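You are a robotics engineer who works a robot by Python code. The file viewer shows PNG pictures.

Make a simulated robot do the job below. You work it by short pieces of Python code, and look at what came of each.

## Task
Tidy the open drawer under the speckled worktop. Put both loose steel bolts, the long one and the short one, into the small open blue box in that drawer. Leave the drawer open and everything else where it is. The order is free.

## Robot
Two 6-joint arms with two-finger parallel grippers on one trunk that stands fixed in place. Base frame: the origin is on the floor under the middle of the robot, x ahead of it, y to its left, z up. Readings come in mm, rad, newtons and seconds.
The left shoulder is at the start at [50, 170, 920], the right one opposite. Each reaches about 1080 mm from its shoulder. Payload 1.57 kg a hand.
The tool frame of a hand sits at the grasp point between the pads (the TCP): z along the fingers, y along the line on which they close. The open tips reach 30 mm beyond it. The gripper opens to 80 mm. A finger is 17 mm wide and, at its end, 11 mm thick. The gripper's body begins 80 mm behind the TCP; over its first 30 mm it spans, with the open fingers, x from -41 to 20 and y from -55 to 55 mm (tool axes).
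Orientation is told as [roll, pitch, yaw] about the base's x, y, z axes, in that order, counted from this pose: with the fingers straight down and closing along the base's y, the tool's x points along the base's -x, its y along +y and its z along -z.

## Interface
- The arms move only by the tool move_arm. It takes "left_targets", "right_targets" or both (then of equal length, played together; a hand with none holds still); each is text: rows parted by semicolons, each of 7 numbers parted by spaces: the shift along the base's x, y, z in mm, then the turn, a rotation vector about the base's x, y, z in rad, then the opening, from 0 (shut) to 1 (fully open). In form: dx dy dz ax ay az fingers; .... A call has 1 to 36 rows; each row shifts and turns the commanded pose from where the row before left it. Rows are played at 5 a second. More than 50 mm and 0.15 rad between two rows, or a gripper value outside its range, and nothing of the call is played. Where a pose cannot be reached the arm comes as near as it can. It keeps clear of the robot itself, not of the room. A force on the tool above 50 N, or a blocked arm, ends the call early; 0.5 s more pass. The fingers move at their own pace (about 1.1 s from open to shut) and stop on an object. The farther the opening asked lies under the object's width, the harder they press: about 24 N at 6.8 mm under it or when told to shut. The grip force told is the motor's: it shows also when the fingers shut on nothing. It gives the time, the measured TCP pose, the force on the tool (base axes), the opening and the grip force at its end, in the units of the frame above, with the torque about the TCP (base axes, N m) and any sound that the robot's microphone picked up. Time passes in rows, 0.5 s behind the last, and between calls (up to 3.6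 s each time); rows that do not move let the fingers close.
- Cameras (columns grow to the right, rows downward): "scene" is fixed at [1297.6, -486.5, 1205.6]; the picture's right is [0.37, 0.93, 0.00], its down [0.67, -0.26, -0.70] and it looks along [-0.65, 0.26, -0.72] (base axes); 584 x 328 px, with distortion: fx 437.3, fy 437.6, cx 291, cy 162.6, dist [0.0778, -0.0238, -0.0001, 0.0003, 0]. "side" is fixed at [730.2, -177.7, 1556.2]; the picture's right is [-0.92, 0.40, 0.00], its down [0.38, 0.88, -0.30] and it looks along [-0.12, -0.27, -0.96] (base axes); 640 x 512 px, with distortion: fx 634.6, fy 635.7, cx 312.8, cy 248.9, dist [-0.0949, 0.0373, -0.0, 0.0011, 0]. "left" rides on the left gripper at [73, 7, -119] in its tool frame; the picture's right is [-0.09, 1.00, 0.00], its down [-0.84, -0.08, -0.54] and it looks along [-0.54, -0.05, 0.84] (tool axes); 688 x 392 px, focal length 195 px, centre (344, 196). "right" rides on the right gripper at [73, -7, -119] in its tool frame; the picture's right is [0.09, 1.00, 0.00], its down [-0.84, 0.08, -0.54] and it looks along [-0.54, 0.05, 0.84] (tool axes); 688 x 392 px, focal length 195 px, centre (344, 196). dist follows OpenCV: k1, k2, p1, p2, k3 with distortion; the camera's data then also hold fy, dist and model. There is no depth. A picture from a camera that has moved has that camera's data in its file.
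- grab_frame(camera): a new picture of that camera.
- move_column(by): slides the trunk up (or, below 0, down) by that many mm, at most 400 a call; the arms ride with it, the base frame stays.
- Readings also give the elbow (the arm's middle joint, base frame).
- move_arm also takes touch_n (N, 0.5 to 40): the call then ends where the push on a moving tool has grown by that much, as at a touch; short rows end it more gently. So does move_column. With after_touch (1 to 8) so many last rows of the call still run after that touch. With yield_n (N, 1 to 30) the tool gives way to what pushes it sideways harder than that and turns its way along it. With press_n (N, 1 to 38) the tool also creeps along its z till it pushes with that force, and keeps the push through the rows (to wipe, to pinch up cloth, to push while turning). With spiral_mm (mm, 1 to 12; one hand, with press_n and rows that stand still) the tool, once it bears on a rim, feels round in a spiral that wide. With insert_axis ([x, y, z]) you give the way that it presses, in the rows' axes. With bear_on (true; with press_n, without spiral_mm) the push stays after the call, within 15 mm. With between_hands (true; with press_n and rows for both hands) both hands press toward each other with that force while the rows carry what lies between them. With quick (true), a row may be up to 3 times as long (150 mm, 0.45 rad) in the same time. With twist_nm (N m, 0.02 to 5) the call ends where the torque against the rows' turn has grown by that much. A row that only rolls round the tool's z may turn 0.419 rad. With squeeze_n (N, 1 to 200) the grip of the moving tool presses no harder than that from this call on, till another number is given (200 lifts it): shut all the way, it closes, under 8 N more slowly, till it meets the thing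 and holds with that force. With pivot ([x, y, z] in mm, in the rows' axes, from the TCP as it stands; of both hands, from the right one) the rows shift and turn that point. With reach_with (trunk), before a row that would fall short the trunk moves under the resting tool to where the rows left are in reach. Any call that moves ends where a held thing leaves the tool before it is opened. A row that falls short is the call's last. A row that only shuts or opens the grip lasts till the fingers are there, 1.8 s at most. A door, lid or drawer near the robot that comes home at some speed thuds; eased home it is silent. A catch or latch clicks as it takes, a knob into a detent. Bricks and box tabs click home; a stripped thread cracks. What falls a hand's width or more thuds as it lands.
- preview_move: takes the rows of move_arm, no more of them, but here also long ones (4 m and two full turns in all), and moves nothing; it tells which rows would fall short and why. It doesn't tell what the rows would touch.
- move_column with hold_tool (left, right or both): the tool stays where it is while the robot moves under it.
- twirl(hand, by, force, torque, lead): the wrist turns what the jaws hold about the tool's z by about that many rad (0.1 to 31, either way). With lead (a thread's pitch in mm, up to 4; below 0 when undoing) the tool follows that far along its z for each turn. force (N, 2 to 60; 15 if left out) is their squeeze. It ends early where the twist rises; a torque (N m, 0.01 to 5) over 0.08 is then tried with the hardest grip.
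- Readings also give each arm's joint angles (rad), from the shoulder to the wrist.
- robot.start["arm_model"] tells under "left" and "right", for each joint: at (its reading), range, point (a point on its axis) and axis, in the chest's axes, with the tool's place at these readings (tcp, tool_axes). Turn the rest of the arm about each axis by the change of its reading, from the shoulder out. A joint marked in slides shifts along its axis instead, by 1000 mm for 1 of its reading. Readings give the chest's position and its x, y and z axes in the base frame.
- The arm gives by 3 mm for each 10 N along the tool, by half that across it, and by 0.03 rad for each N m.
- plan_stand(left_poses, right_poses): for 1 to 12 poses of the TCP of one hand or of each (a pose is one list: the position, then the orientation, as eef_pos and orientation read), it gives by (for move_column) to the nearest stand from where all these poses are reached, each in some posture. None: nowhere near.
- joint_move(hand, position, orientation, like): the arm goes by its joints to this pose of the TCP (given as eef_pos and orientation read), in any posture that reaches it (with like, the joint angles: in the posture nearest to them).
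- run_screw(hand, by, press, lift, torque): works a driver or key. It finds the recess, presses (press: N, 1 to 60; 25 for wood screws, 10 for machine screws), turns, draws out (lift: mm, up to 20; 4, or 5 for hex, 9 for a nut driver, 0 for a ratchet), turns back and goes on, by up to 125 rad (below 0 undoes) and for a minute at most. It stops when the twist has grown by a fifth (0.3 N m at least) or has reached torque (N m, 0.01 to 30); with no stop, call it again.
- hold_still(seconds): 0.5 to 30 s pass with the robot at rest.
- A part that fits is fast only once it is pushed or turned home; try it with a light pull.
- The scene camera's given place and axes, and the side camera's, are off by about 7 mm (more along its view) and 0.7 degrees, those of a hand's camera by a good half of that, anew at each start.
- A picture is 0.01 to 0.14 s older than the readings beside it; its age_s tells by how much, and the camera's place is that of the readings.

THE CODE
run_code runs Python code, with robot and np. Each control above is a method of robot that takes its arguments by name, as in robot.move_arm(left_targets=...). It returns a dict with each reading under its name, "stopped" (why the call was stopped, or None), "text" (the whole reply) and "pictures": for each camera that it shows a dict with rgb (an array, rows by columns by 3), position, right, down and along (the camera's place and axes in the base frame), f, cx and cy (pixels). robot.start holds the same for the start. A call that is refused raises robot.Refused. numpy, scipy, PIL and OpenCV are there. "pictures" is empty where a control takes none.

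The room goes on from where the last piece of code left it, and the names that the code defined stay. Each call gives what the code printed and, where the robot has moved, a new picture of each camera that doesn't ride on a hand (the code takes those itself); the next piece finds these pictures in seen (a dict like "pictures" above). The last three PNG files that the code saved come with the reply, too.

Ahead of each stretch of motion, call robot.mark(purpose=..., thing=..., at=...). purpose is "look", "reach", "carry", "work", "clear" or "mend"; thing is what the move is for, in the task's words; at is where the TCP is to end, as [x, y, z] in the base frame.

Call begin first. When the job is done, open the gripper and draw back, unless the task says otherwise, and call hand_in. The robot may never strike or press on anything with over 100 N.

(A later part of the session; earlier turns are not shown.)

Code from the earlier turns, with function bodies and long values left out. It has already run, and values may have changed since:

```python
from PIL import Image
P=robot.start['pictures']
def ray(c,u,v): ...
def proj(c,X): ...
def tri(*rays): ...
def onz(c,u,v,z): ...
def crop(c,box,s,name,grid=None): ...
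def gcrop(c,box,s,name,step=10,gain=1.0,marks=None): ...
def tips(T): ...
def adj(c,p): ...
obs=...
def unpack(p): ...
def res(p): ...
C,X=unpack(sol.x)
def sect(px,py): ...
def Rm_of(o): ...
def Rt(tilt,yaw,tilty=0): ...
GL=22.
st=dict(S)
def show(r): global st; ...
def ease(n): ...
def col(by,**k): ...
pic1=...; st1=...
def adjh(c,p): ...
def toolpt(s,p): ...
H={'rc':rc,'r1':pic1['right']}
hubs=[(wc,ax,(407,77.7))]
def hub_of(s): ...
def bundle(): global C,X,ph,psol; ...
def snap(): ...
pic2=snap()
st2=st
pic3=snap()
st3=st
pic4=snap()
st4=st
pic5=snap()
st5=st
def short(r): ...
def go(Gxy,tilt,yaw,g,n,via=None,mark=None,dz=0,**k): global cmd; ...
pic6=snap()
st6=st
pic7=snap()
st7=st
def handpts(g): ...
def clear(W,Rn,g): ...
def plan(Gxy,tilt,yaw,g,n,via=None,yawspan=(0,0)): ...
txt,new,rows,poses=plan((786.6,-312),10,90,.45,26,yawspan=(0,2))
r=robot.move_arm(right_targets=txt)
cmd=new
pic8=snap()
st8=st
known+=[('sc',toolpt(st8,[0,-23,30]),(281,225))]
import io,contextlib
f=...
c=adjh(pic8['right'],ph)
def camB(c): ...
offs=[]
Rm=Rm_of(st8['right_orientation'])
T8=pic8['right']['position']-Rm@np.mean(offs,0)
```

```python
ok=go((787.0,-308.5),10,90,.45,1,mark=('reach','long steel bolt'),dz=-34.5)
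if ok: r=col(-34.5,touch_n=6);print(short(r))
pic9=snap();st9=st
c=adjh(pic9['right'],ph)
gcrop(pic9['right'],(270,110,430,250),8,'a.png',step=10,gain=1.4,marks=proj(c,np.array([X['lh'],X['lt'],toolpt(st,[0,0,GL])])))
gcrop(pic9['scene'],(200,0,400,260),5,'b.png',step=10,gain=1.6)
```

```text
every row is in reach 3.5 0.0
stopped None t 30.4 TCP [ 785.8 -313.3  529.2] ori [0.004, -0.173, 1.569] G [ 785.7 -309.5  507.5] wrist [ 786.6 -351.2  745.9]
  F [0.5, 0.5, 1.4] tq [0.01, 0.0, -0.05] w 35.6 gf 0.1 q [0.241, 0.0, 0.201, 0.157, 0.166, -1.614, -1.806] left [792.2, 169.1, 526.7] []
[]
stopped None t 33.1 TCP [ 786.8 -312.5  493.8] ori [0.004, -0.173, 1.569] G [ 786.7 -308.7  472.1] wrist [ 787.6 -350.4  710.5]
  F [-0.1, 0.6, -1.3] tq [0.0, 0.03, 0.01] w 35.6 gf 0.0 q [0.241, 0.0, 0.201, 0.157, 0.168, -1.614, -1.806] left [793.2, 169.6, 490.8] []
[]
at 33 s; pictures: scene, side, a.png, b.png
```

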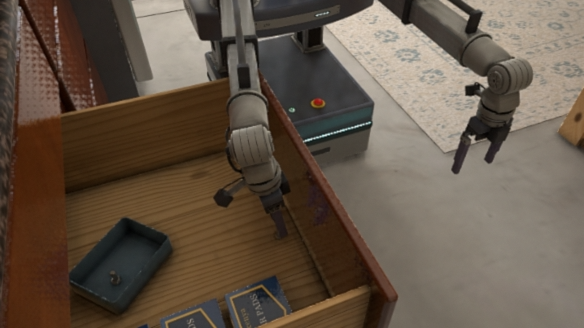

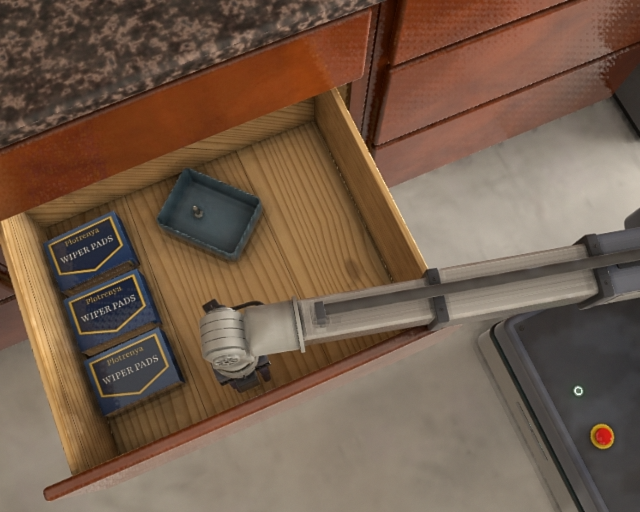

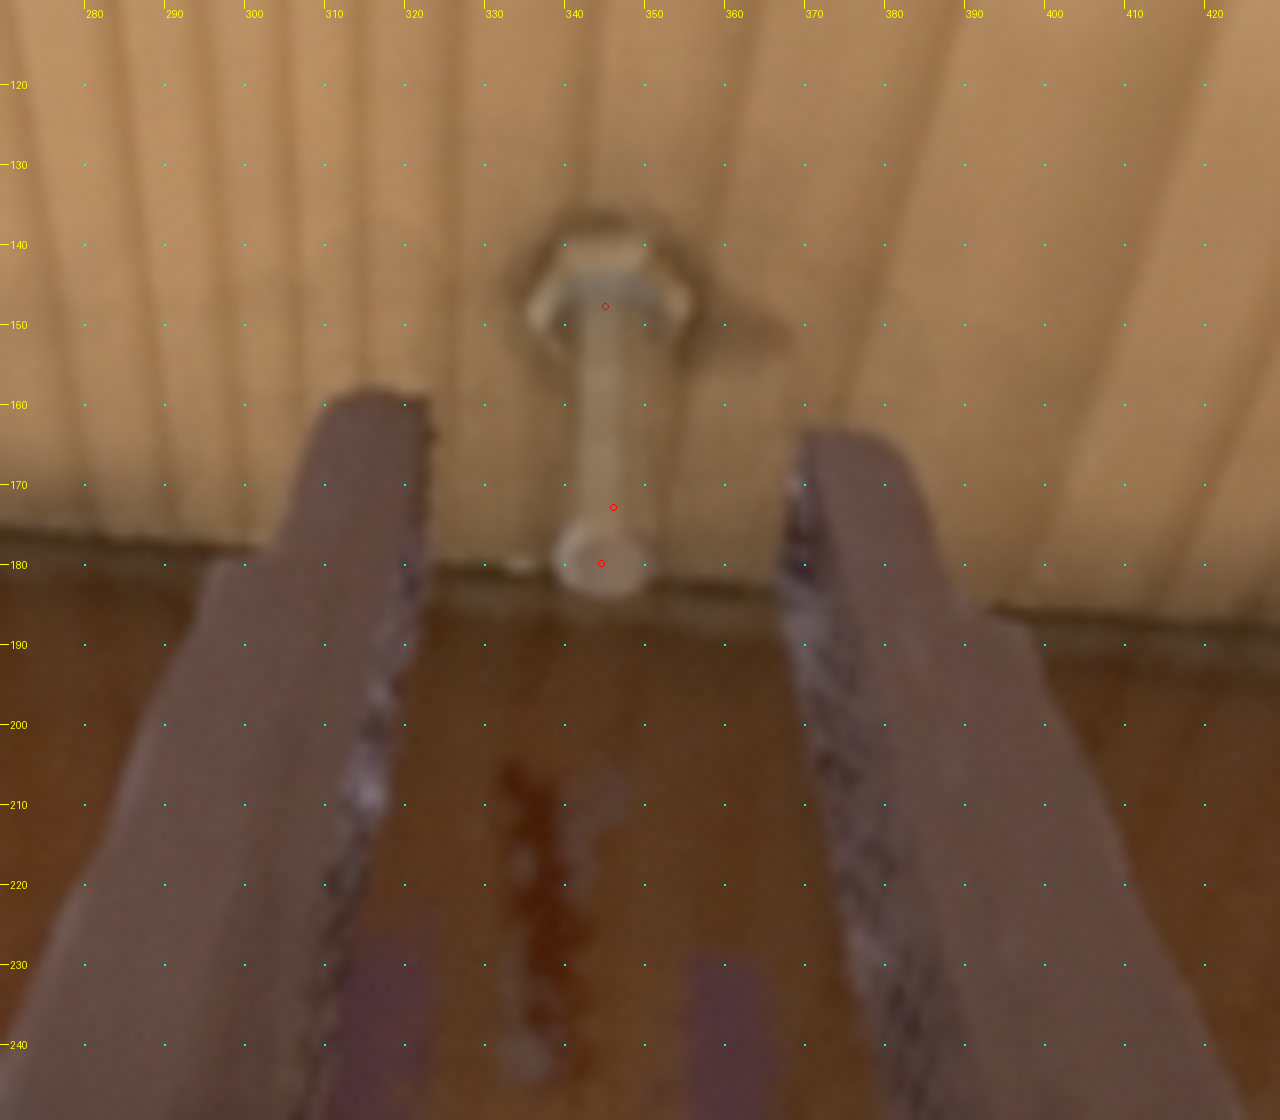

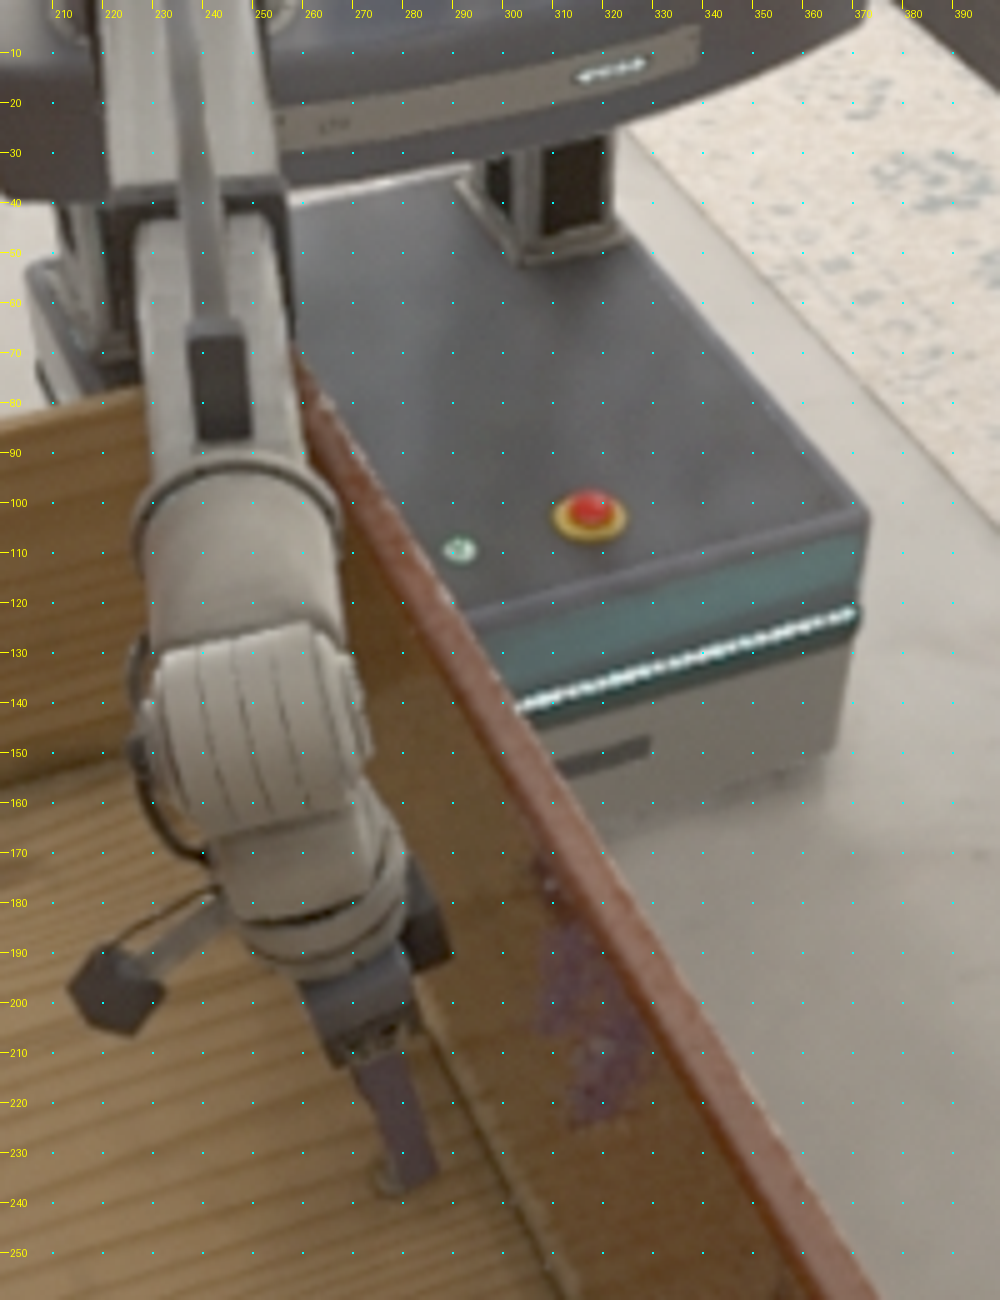

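```python
r=robot.move_arm(right_targets="0 0 0 0 0 0 0");cmd['g']=0;show(r)
if 5<r['right_grip_width']<14:
    robot.mark(purpose='carry',thing='long steel bolt',at=(cmd['T']+[0,0,60]).round().tolist())
    r=col(60);print(short(r))
pic10=snap();st10=st
c=adjh(pic10['right'],ph)
gcrop(pic10['right'],(270,90,430,250),7,'a.png',step=10,gain=1.4,marks=proj(c,np.array([X['lh']+[0,0,60],X['lt']+[0,0,60]])))
gcrop(pic10['side'],(140,150,290,280),6,'b.png',step=10,gain=1.3,marks=proj(C['sd'],np.array([X[k] for k in('d1','d2','d3','d4','sb')])))
print(cmd)
txt,new,rows,poses=plan((736,-598),-25,90,0,16)
hb=np.array([6.6*0,0,0]);Rg=Rt(10,90);hb=Rg.T@np.array([0,0,-45.5])+[0,0,GL]
print([clear(W,Rn,.1)[:2]+tuple((W+220*Rn[:,2]+Rn@hb).round().tolist()) for W,Rn in poses])
print(robot.preview_move(right_targets=txt)['text'])
```

```text
stopped None t 34.1 TCP [ 786.6 -312.7  494.8] ori [0.006, -0.175, 1.569] G [ 786.5 -308.9  473.1] wrist [ 787.9 -351.   711.4]
  F [-0.2, 0.7, 0.6] tq [0.0, 0.02, -0.01] w 8.6 gf 24.0 q [0.241, 0.0, 0.201, 0.157, 0.168, -1.616, -1.806] left [793.2, 169.4, 490.9] []
stopped None t 35.4 TCP [ 788.3 -313.4  553.5] ori [0.006, -0.173, 1.569] G [ 788.2 -309.6  531.8] wrist [ 789.6 -351.3  770.2]
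  F [-0.1, 0.2, -0.5] tq [-0.04, -0.03, 0.0] w 8.5 gf 24.0 q [0.241, 0.0, 0.201, 0.157, 0.168, -1.616, -1.806] left [792.5, 169.9, 551.2] []
[]
{'T': array([ 787.        , -312.32025991,  553.11986744]), 'tilt': 10, 'yaw': 90, 'g': 0}
[(21, 209, 786.0, -316.0, 485.0), (32, 199, 783.0, -331.0, 484.0), (48, 184, 780.0, -354.0, 483.0), (65, 169, 776.0, -377.0, 483.0), (81, 155, 772.0, -400.0, 483.0), (97, 141, 769.0, -423.0, 484.0), (111, 126, 765.0, -446.0, 485.0), (124, 112, 762.0, -468.0, 486.0), (139, 99, 758.0, -491.0, 489.0), (153, 85, 754.0, -514.0, 491.0), (166, 71, 751.0, -536.0, 495.0), (175, 58, 747.0, -558.0, 499.0), (184, 45, 743.0, -581.0, 503.0), (193, 32, 740.0, -602.0, 508.0), (200, 23, 737.0, -617.0, 511.0), (203, 19, 736.0, -624.0, 513.0)]
every row is in reach
at 35 s; pictures: scene, side, a.png, b.png
```

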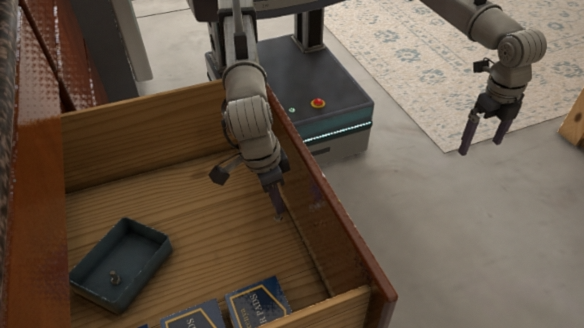

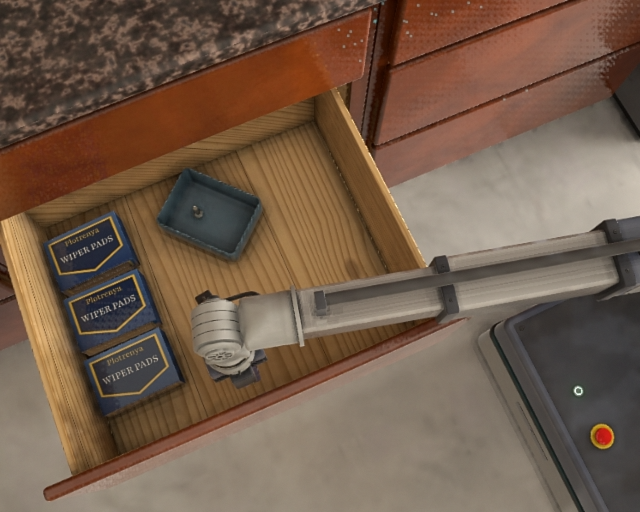

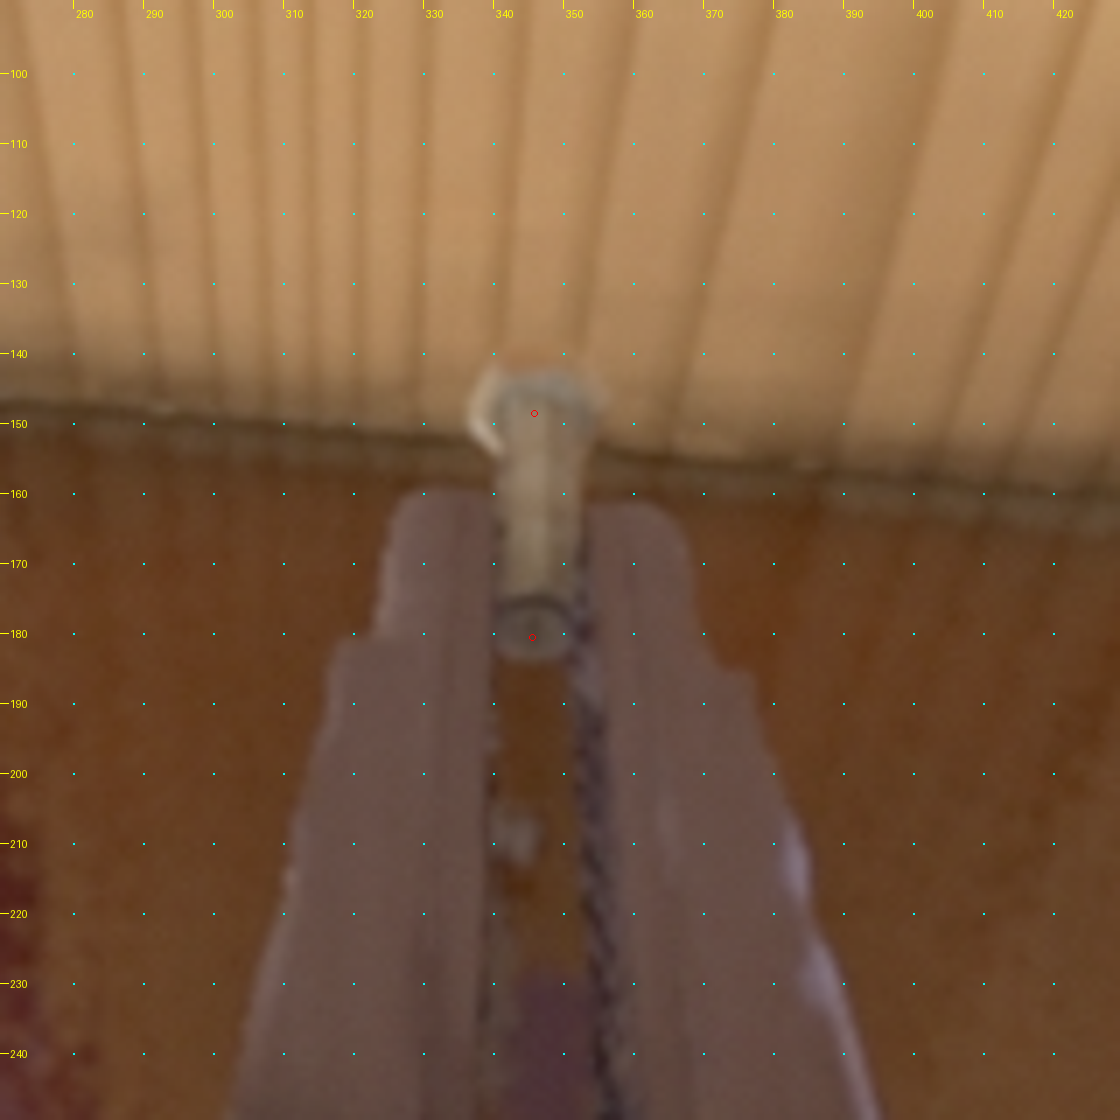

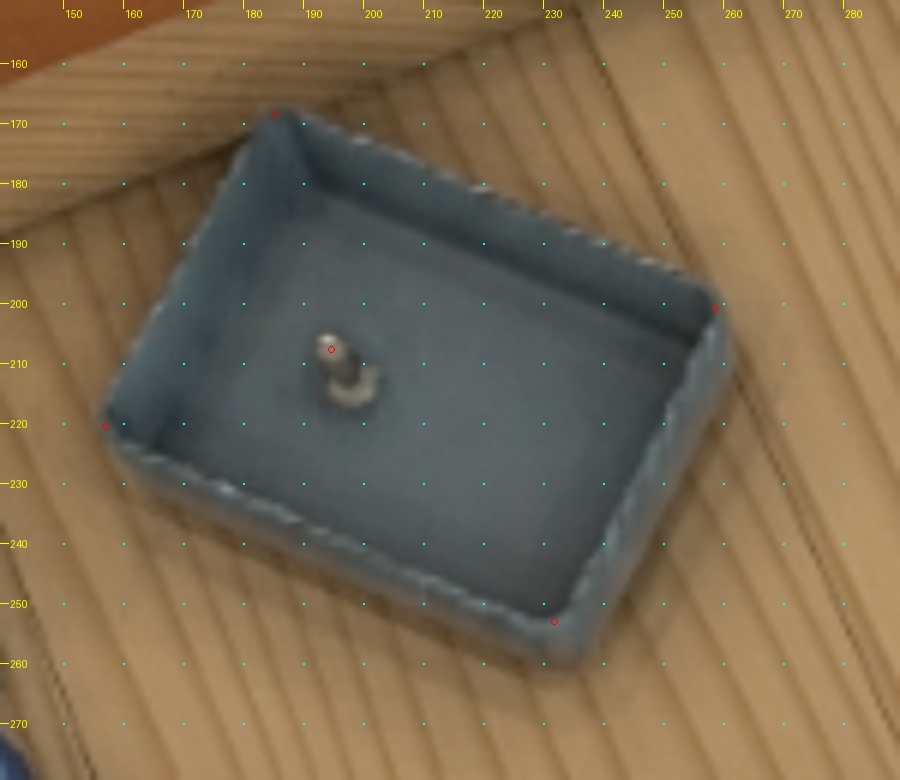

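```python
ok=go((736,-598),-25,90,0,16,mark=('carry','long steel bolt'),dz=-78)
pic11=snap();st11=st
def boxmask(p):
    a=p['rgb'].astype(int);return (a[...,2]>a[...,0]+3)
# box unchanged? compare the visible part in the scene picture
d=np.abs(pic11['scene']['rgb'].astype(int)-pic10['scene']['rgb'].astype(int)).max(2)[270:320,66:140]
print('scene diff at box',d.mean(),(d>30).mean())
if ok and (d>30).mean()<.03 and st['right_grip_width']>5:
    r=col(-78,touch_n=3);print(short(r))
pic12=snap();st12=st
c=adjh(pic12['right'],ph)
gcrop(pic12['right'],(170,0,520,280),4,'a.png',step=10,gain=1.4,marks=proj(c,np.array([X[k] for k in('d1','d2','d3','sb')]+[toolpt(st,hb)])))
gcrop(pic12['scene'],(50,150,230,328),7,'b.png',step=10,gain=1.6)
```

```text
every row is in reach 20.3 0.044
stopped None t 39.1 TCP [ 736.8 -589.6  572.2] ori [-0.002, 0.437, 1.569] G [ 736.8 -598.9  552.3] wrist [ 736.5 -496.5  771.5]
  F [0.2, -0.4, 0.4] tq [-0.01, 0.0, 0.03] w 8.5 gf 23.9 q [0.443, 0.0, 0.199, 0.161, -0.4, -1.388, -1.976] left [792.0, 170.4, 551.4] []
[]
scene diff at box 2.0713513513513515 0.0
stopped None t 44.4 TCP [ 737.9 -589.7  495.4] ori [0.001, 0.434, 1.57] G [ 737.9 -599.   475.4] wrist [ 738.2 -497.2  695. ]
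  F [0.6, 0.1, -1.2] tq [0.02, 0.02, -0.01] w 8.5 gf 24.1 q [0.443, 0.0, 0.199, 0.161, -0.398, -1.388, -1.976] left [793.4, 169.4, 474.4] []
[]
at 44 s; pictures: scene, side, a.png, b.png
```

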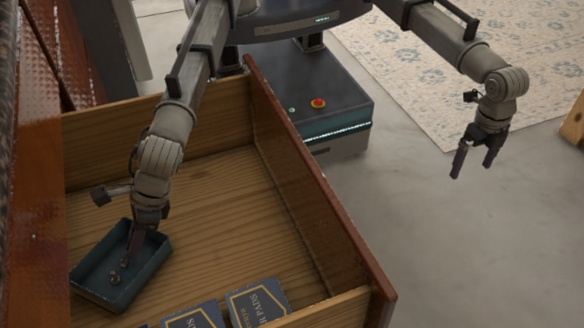

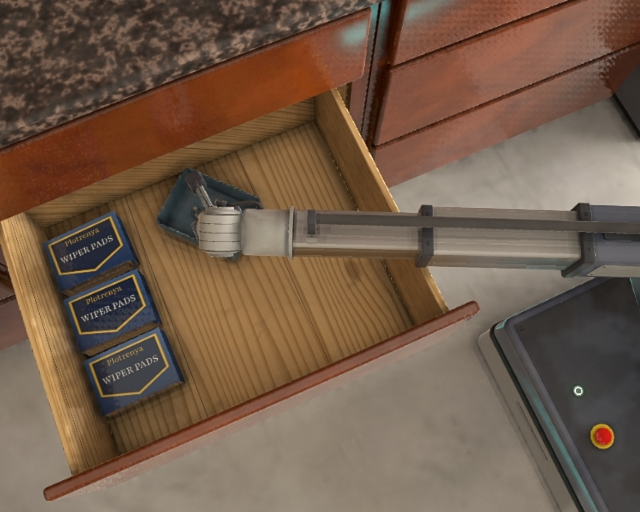

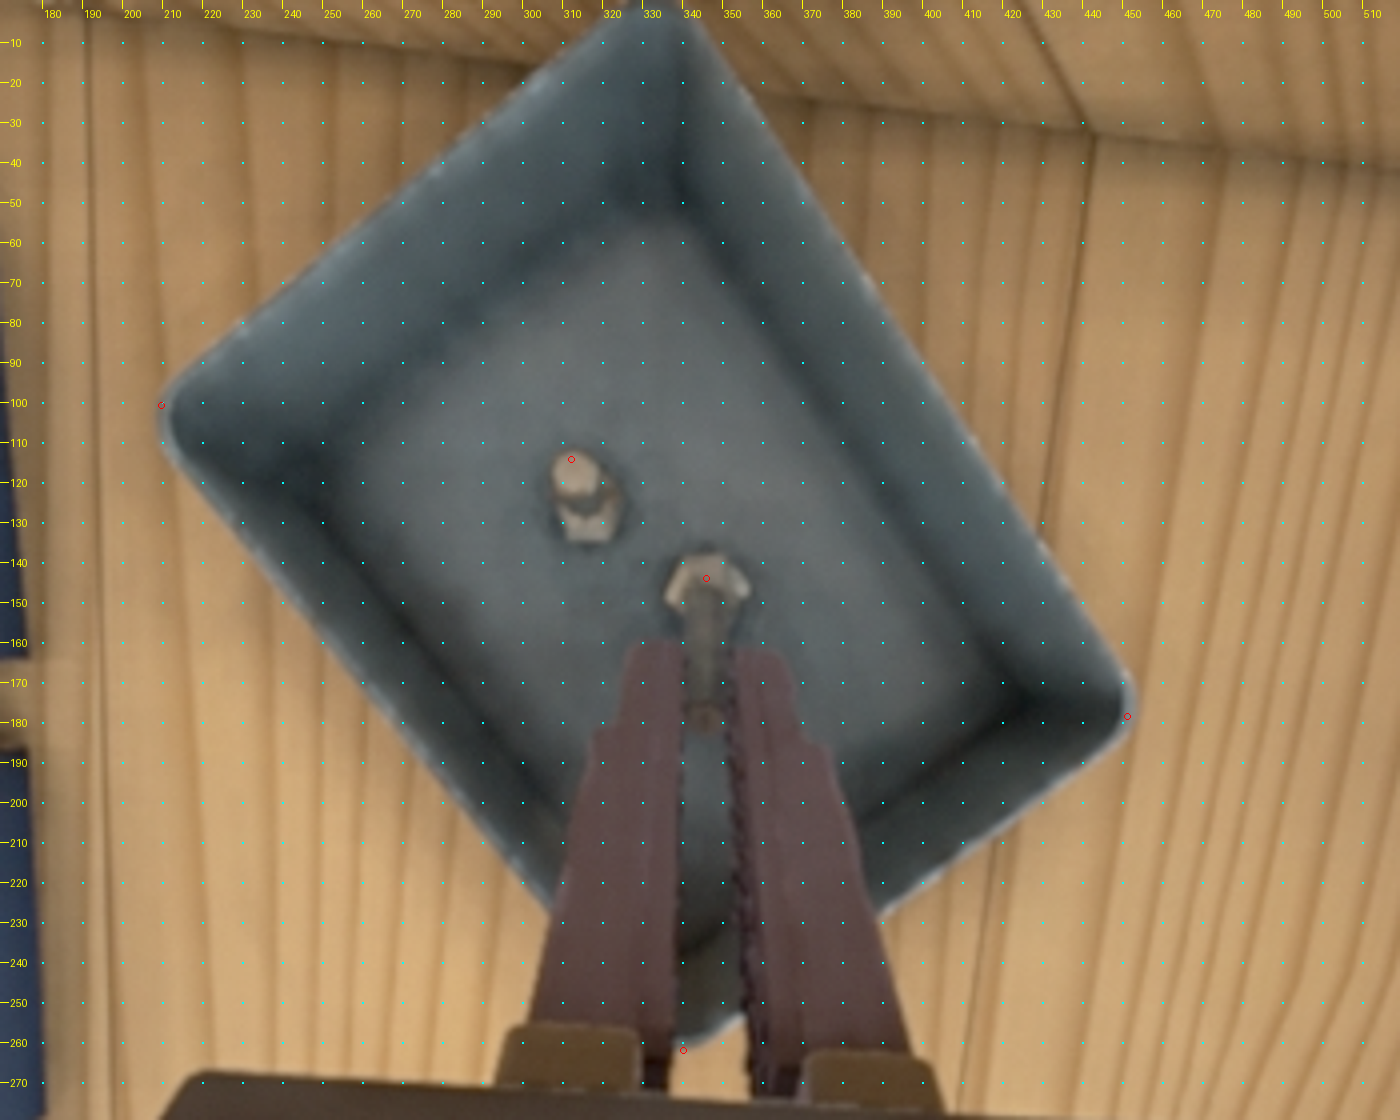

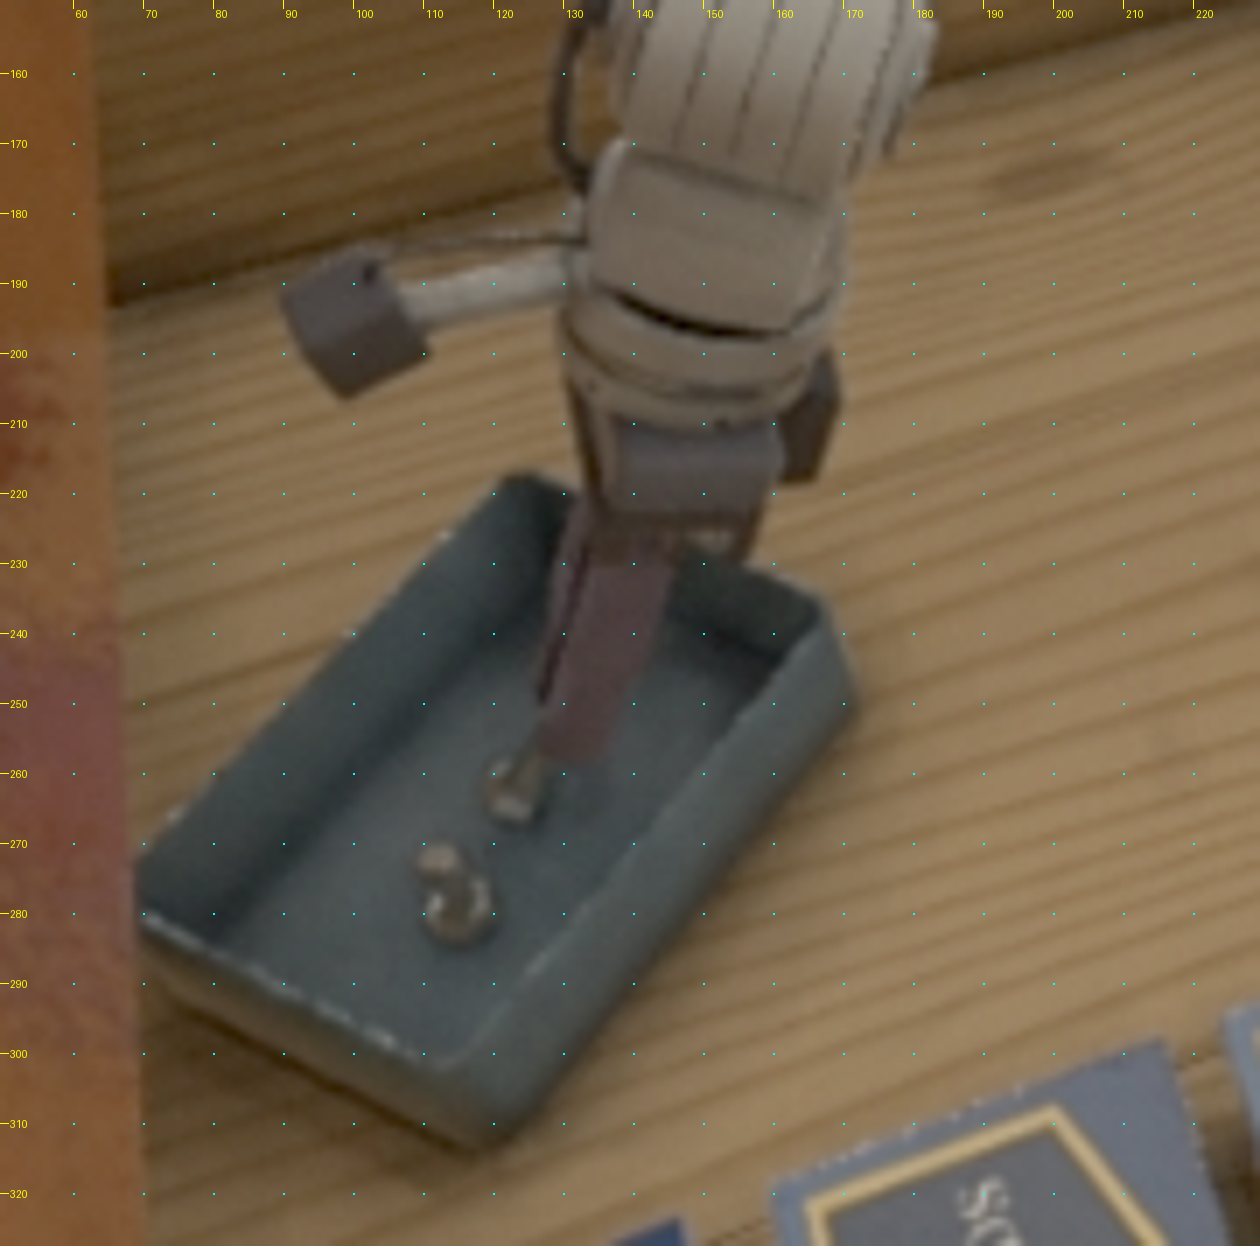

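```python
robot.mark(purpose='clear',thing='long steel bolt',at=np.array(st['right_eef_pos']).round().tolist())
r=robot.move_arm(right_targets="0 0 0 0 0 0 0.42");cmd['g']=.42;show(r);print(short(r))
pic13=snap()
gcrop(pic13['right'],(170,0,520,280),4,'a.png',step=10,gain=1.4)
gcrop(pic13['scene'],(50,150,230,328),7,'b.png',step=10,gain=1.6)
```

```text
stopped None t 45.4 TCP [ 735.7 -588.8  493.4] ori [0.001, 0.432, 1.57] G [ 735.7 -598.   473.4] wrist [ 736.  -496.7  693.2]
  F [0.3, 0.2, -0.8] tq [-0.04, 0.01, 0.0] w 33.8 gf 0.1 q [0.445, 0.0, 0.199, 0.161, -0.396, -1.389, -1.977] left [793.4, 169.3, 474.4] []
[]
at 45 s; pictures: scene, side, a.png, b.png
```

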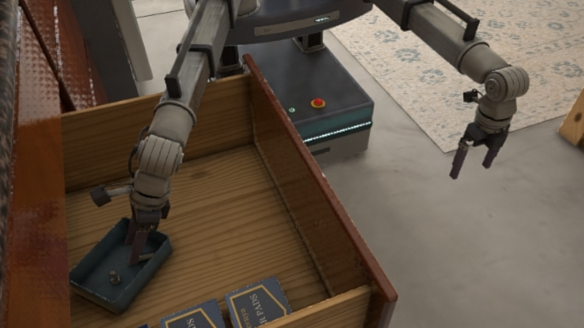

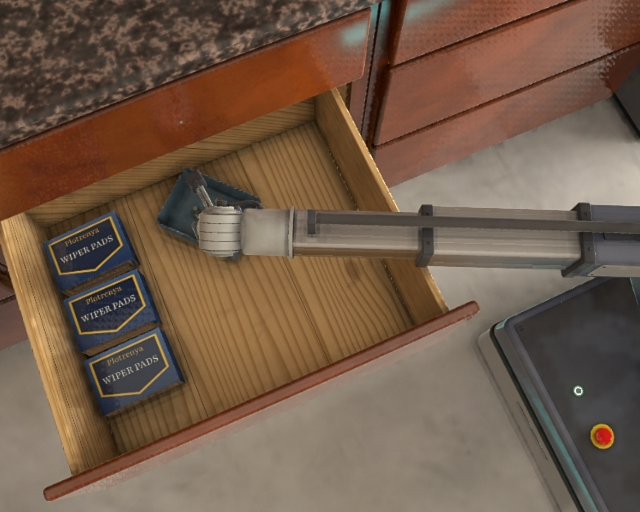

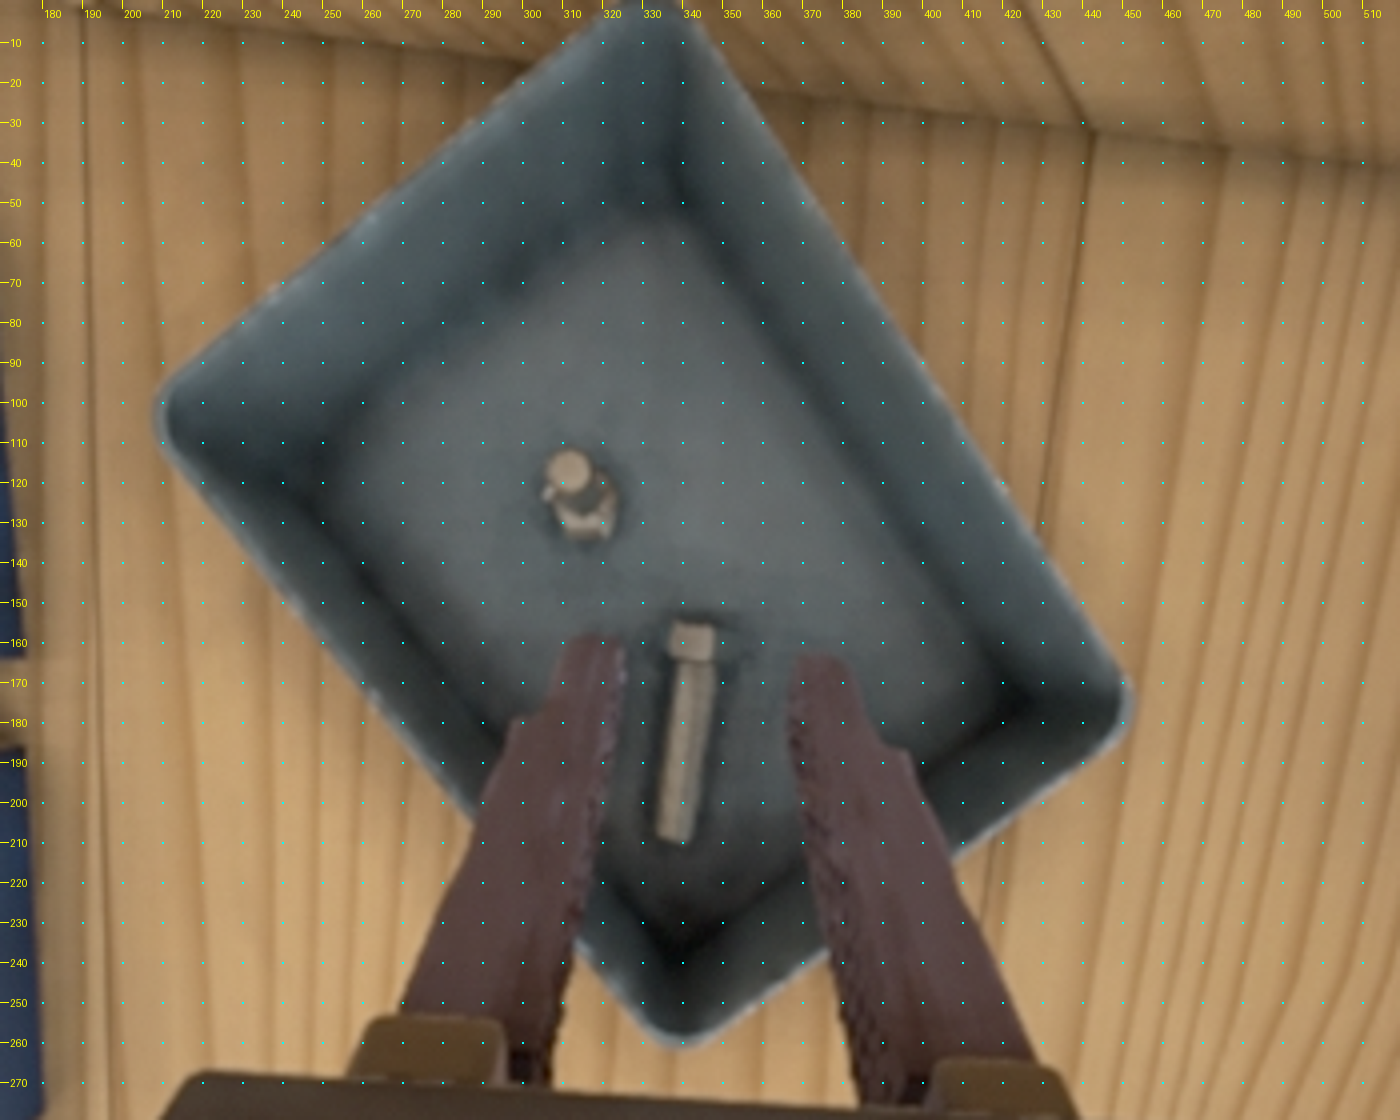

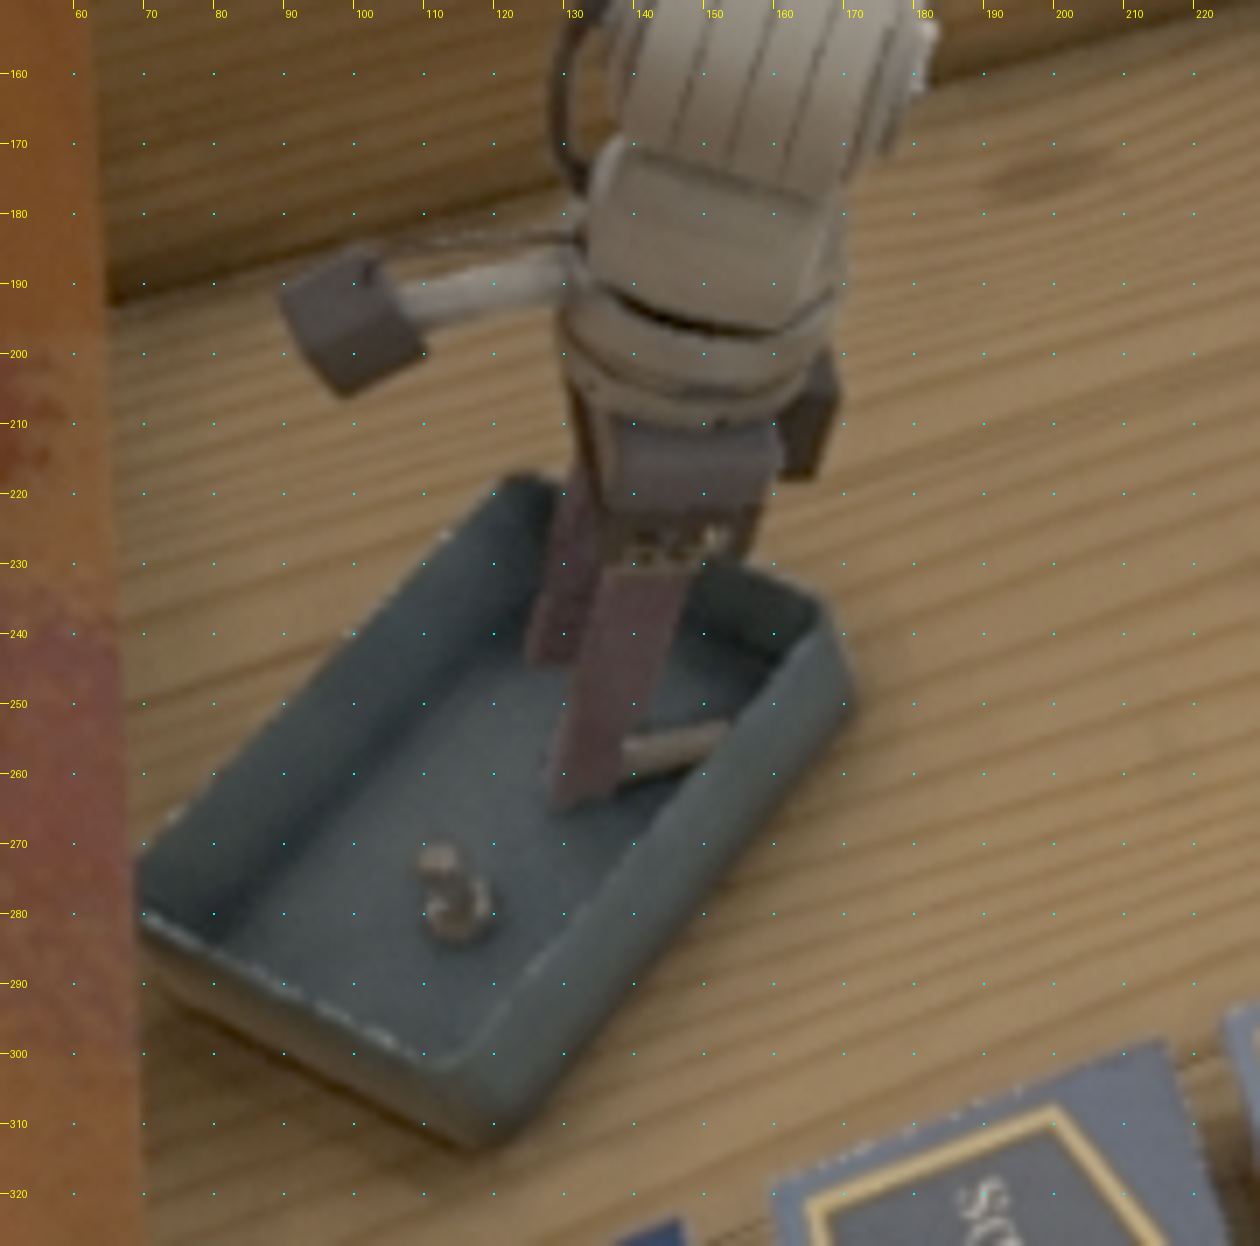

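```python
robot.mark(purpose='clear',thing='long steel bolt',at=[640,-490,699])
r=col(205);print(short(r))
if r['stopped'] is None:
    ok=go((640,-500),-25,90,1,8)
pic14=snap()
gcrop(pic14['side'],(0,60,500,512),3,'a.png',step=50,gain=1.2)
gcrop(pic14['scene'],(50,150,330,328),5,'b.png',step=20,gain=1.6)
d=np.abs(pic14['side']['rgb'].astype(int)-P['side']['rgb'].astype(int)).max(2)
Image.fromarray(np.clip(d*3,0,255).astype(np.uint8)).resize((1280,1024)).save('c.png')
```

```text
stopped None t 48.4 TCP [ 736.8 -589.5  699.2] ori [-0.001, 0.44, 1.569] G [ 736.8 -598.9  679.3] wrist [ 736.7 -495.8  898.2]
  F [0.4, -0.8, 0.1] tq [-0.01, 0.0, 0.01] w 33.8 gf 0.1 q [0.443, 0.0, 0.199, 0.161, -0.401, -1.386, -1.974] left [792.5, 169.9, 678.0] []
[]
every row is in reach 22.9 0.0
stopped None t 50.7 TCP [ 638.9 -492.1  700.1] ori [-0.003, 0.438, 1.57] G [ 639.  -501.4  680.2] wrist [ 638.3 -398.8  899.3]
  F [-0.7, 0.0, -0.4] tq [-0.02, 0.0, -0.01] w 79.9 gf 0.1 q [0.37, 0.0, 0.134, 0.098, -0.41, -1.414, -1.908] left [792.4, 170.0, 678.2] []
[]
at 51 s; pictures: scene, side, a.png, b.png, c.png
```

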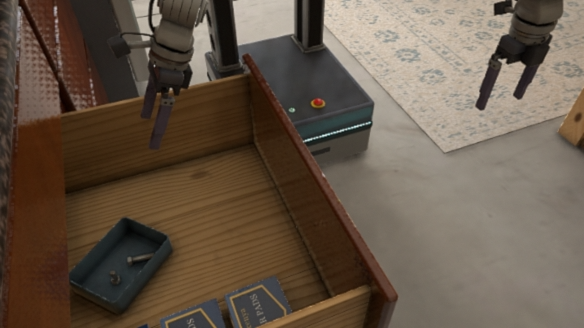

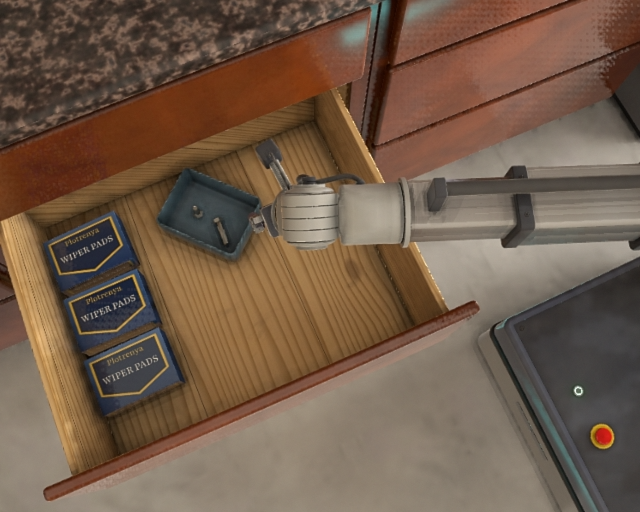

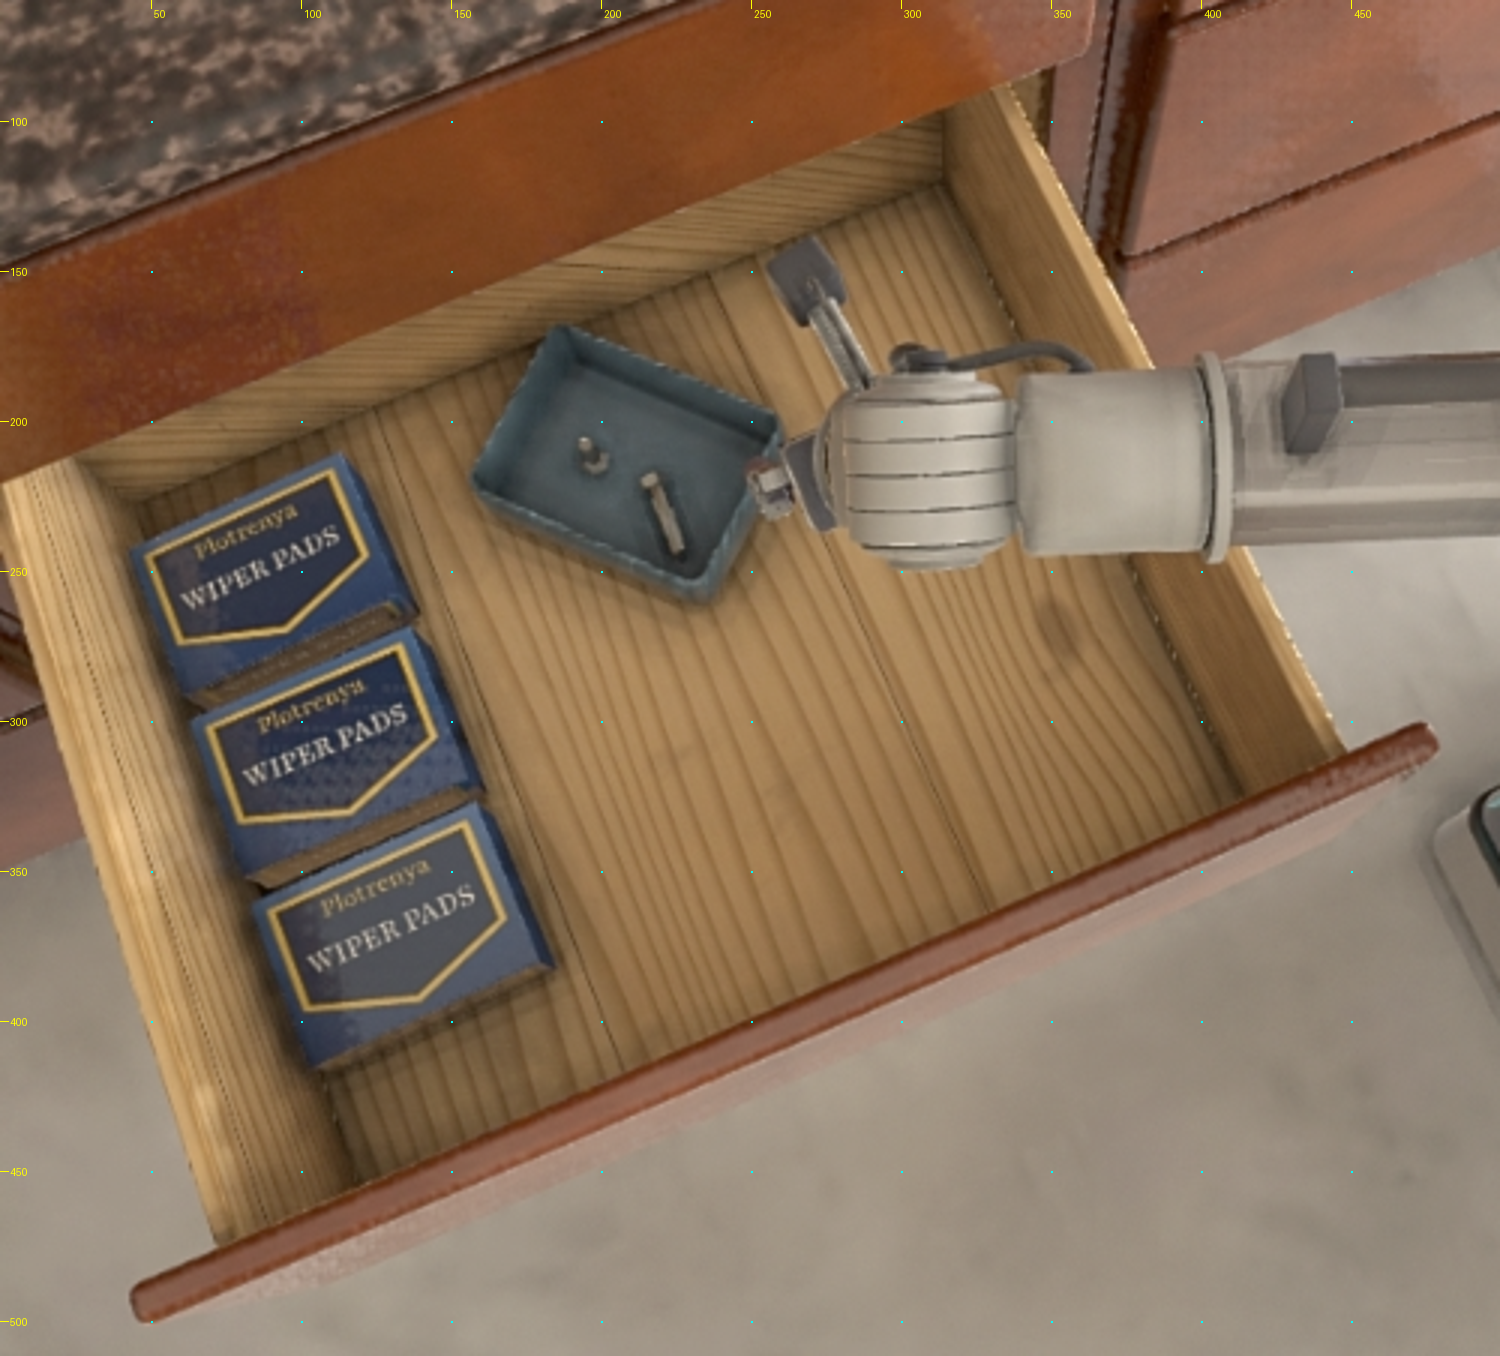

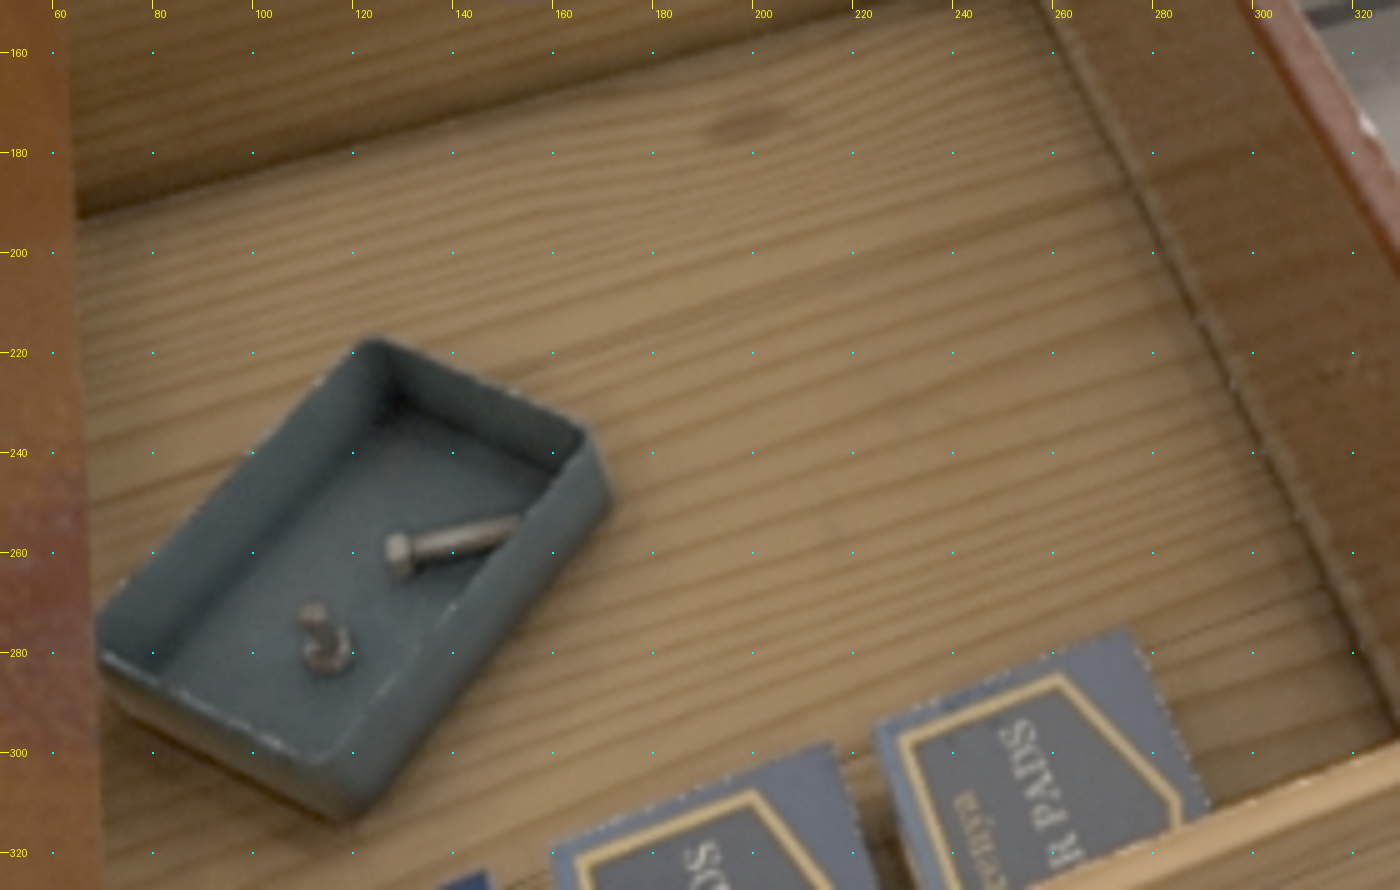

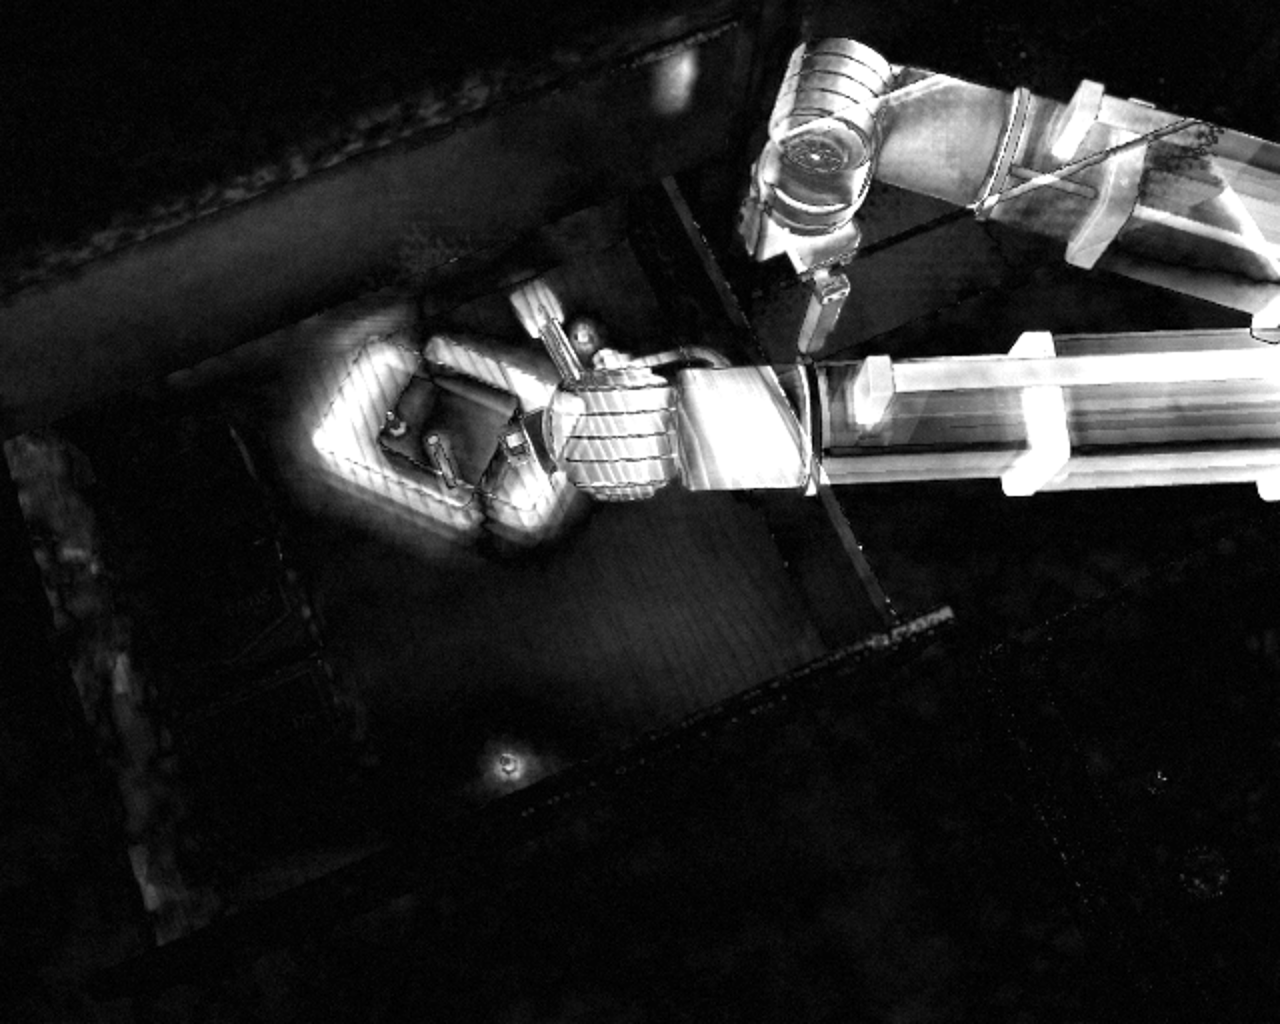

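Request:
hand_in()

```text
Handed in.
```

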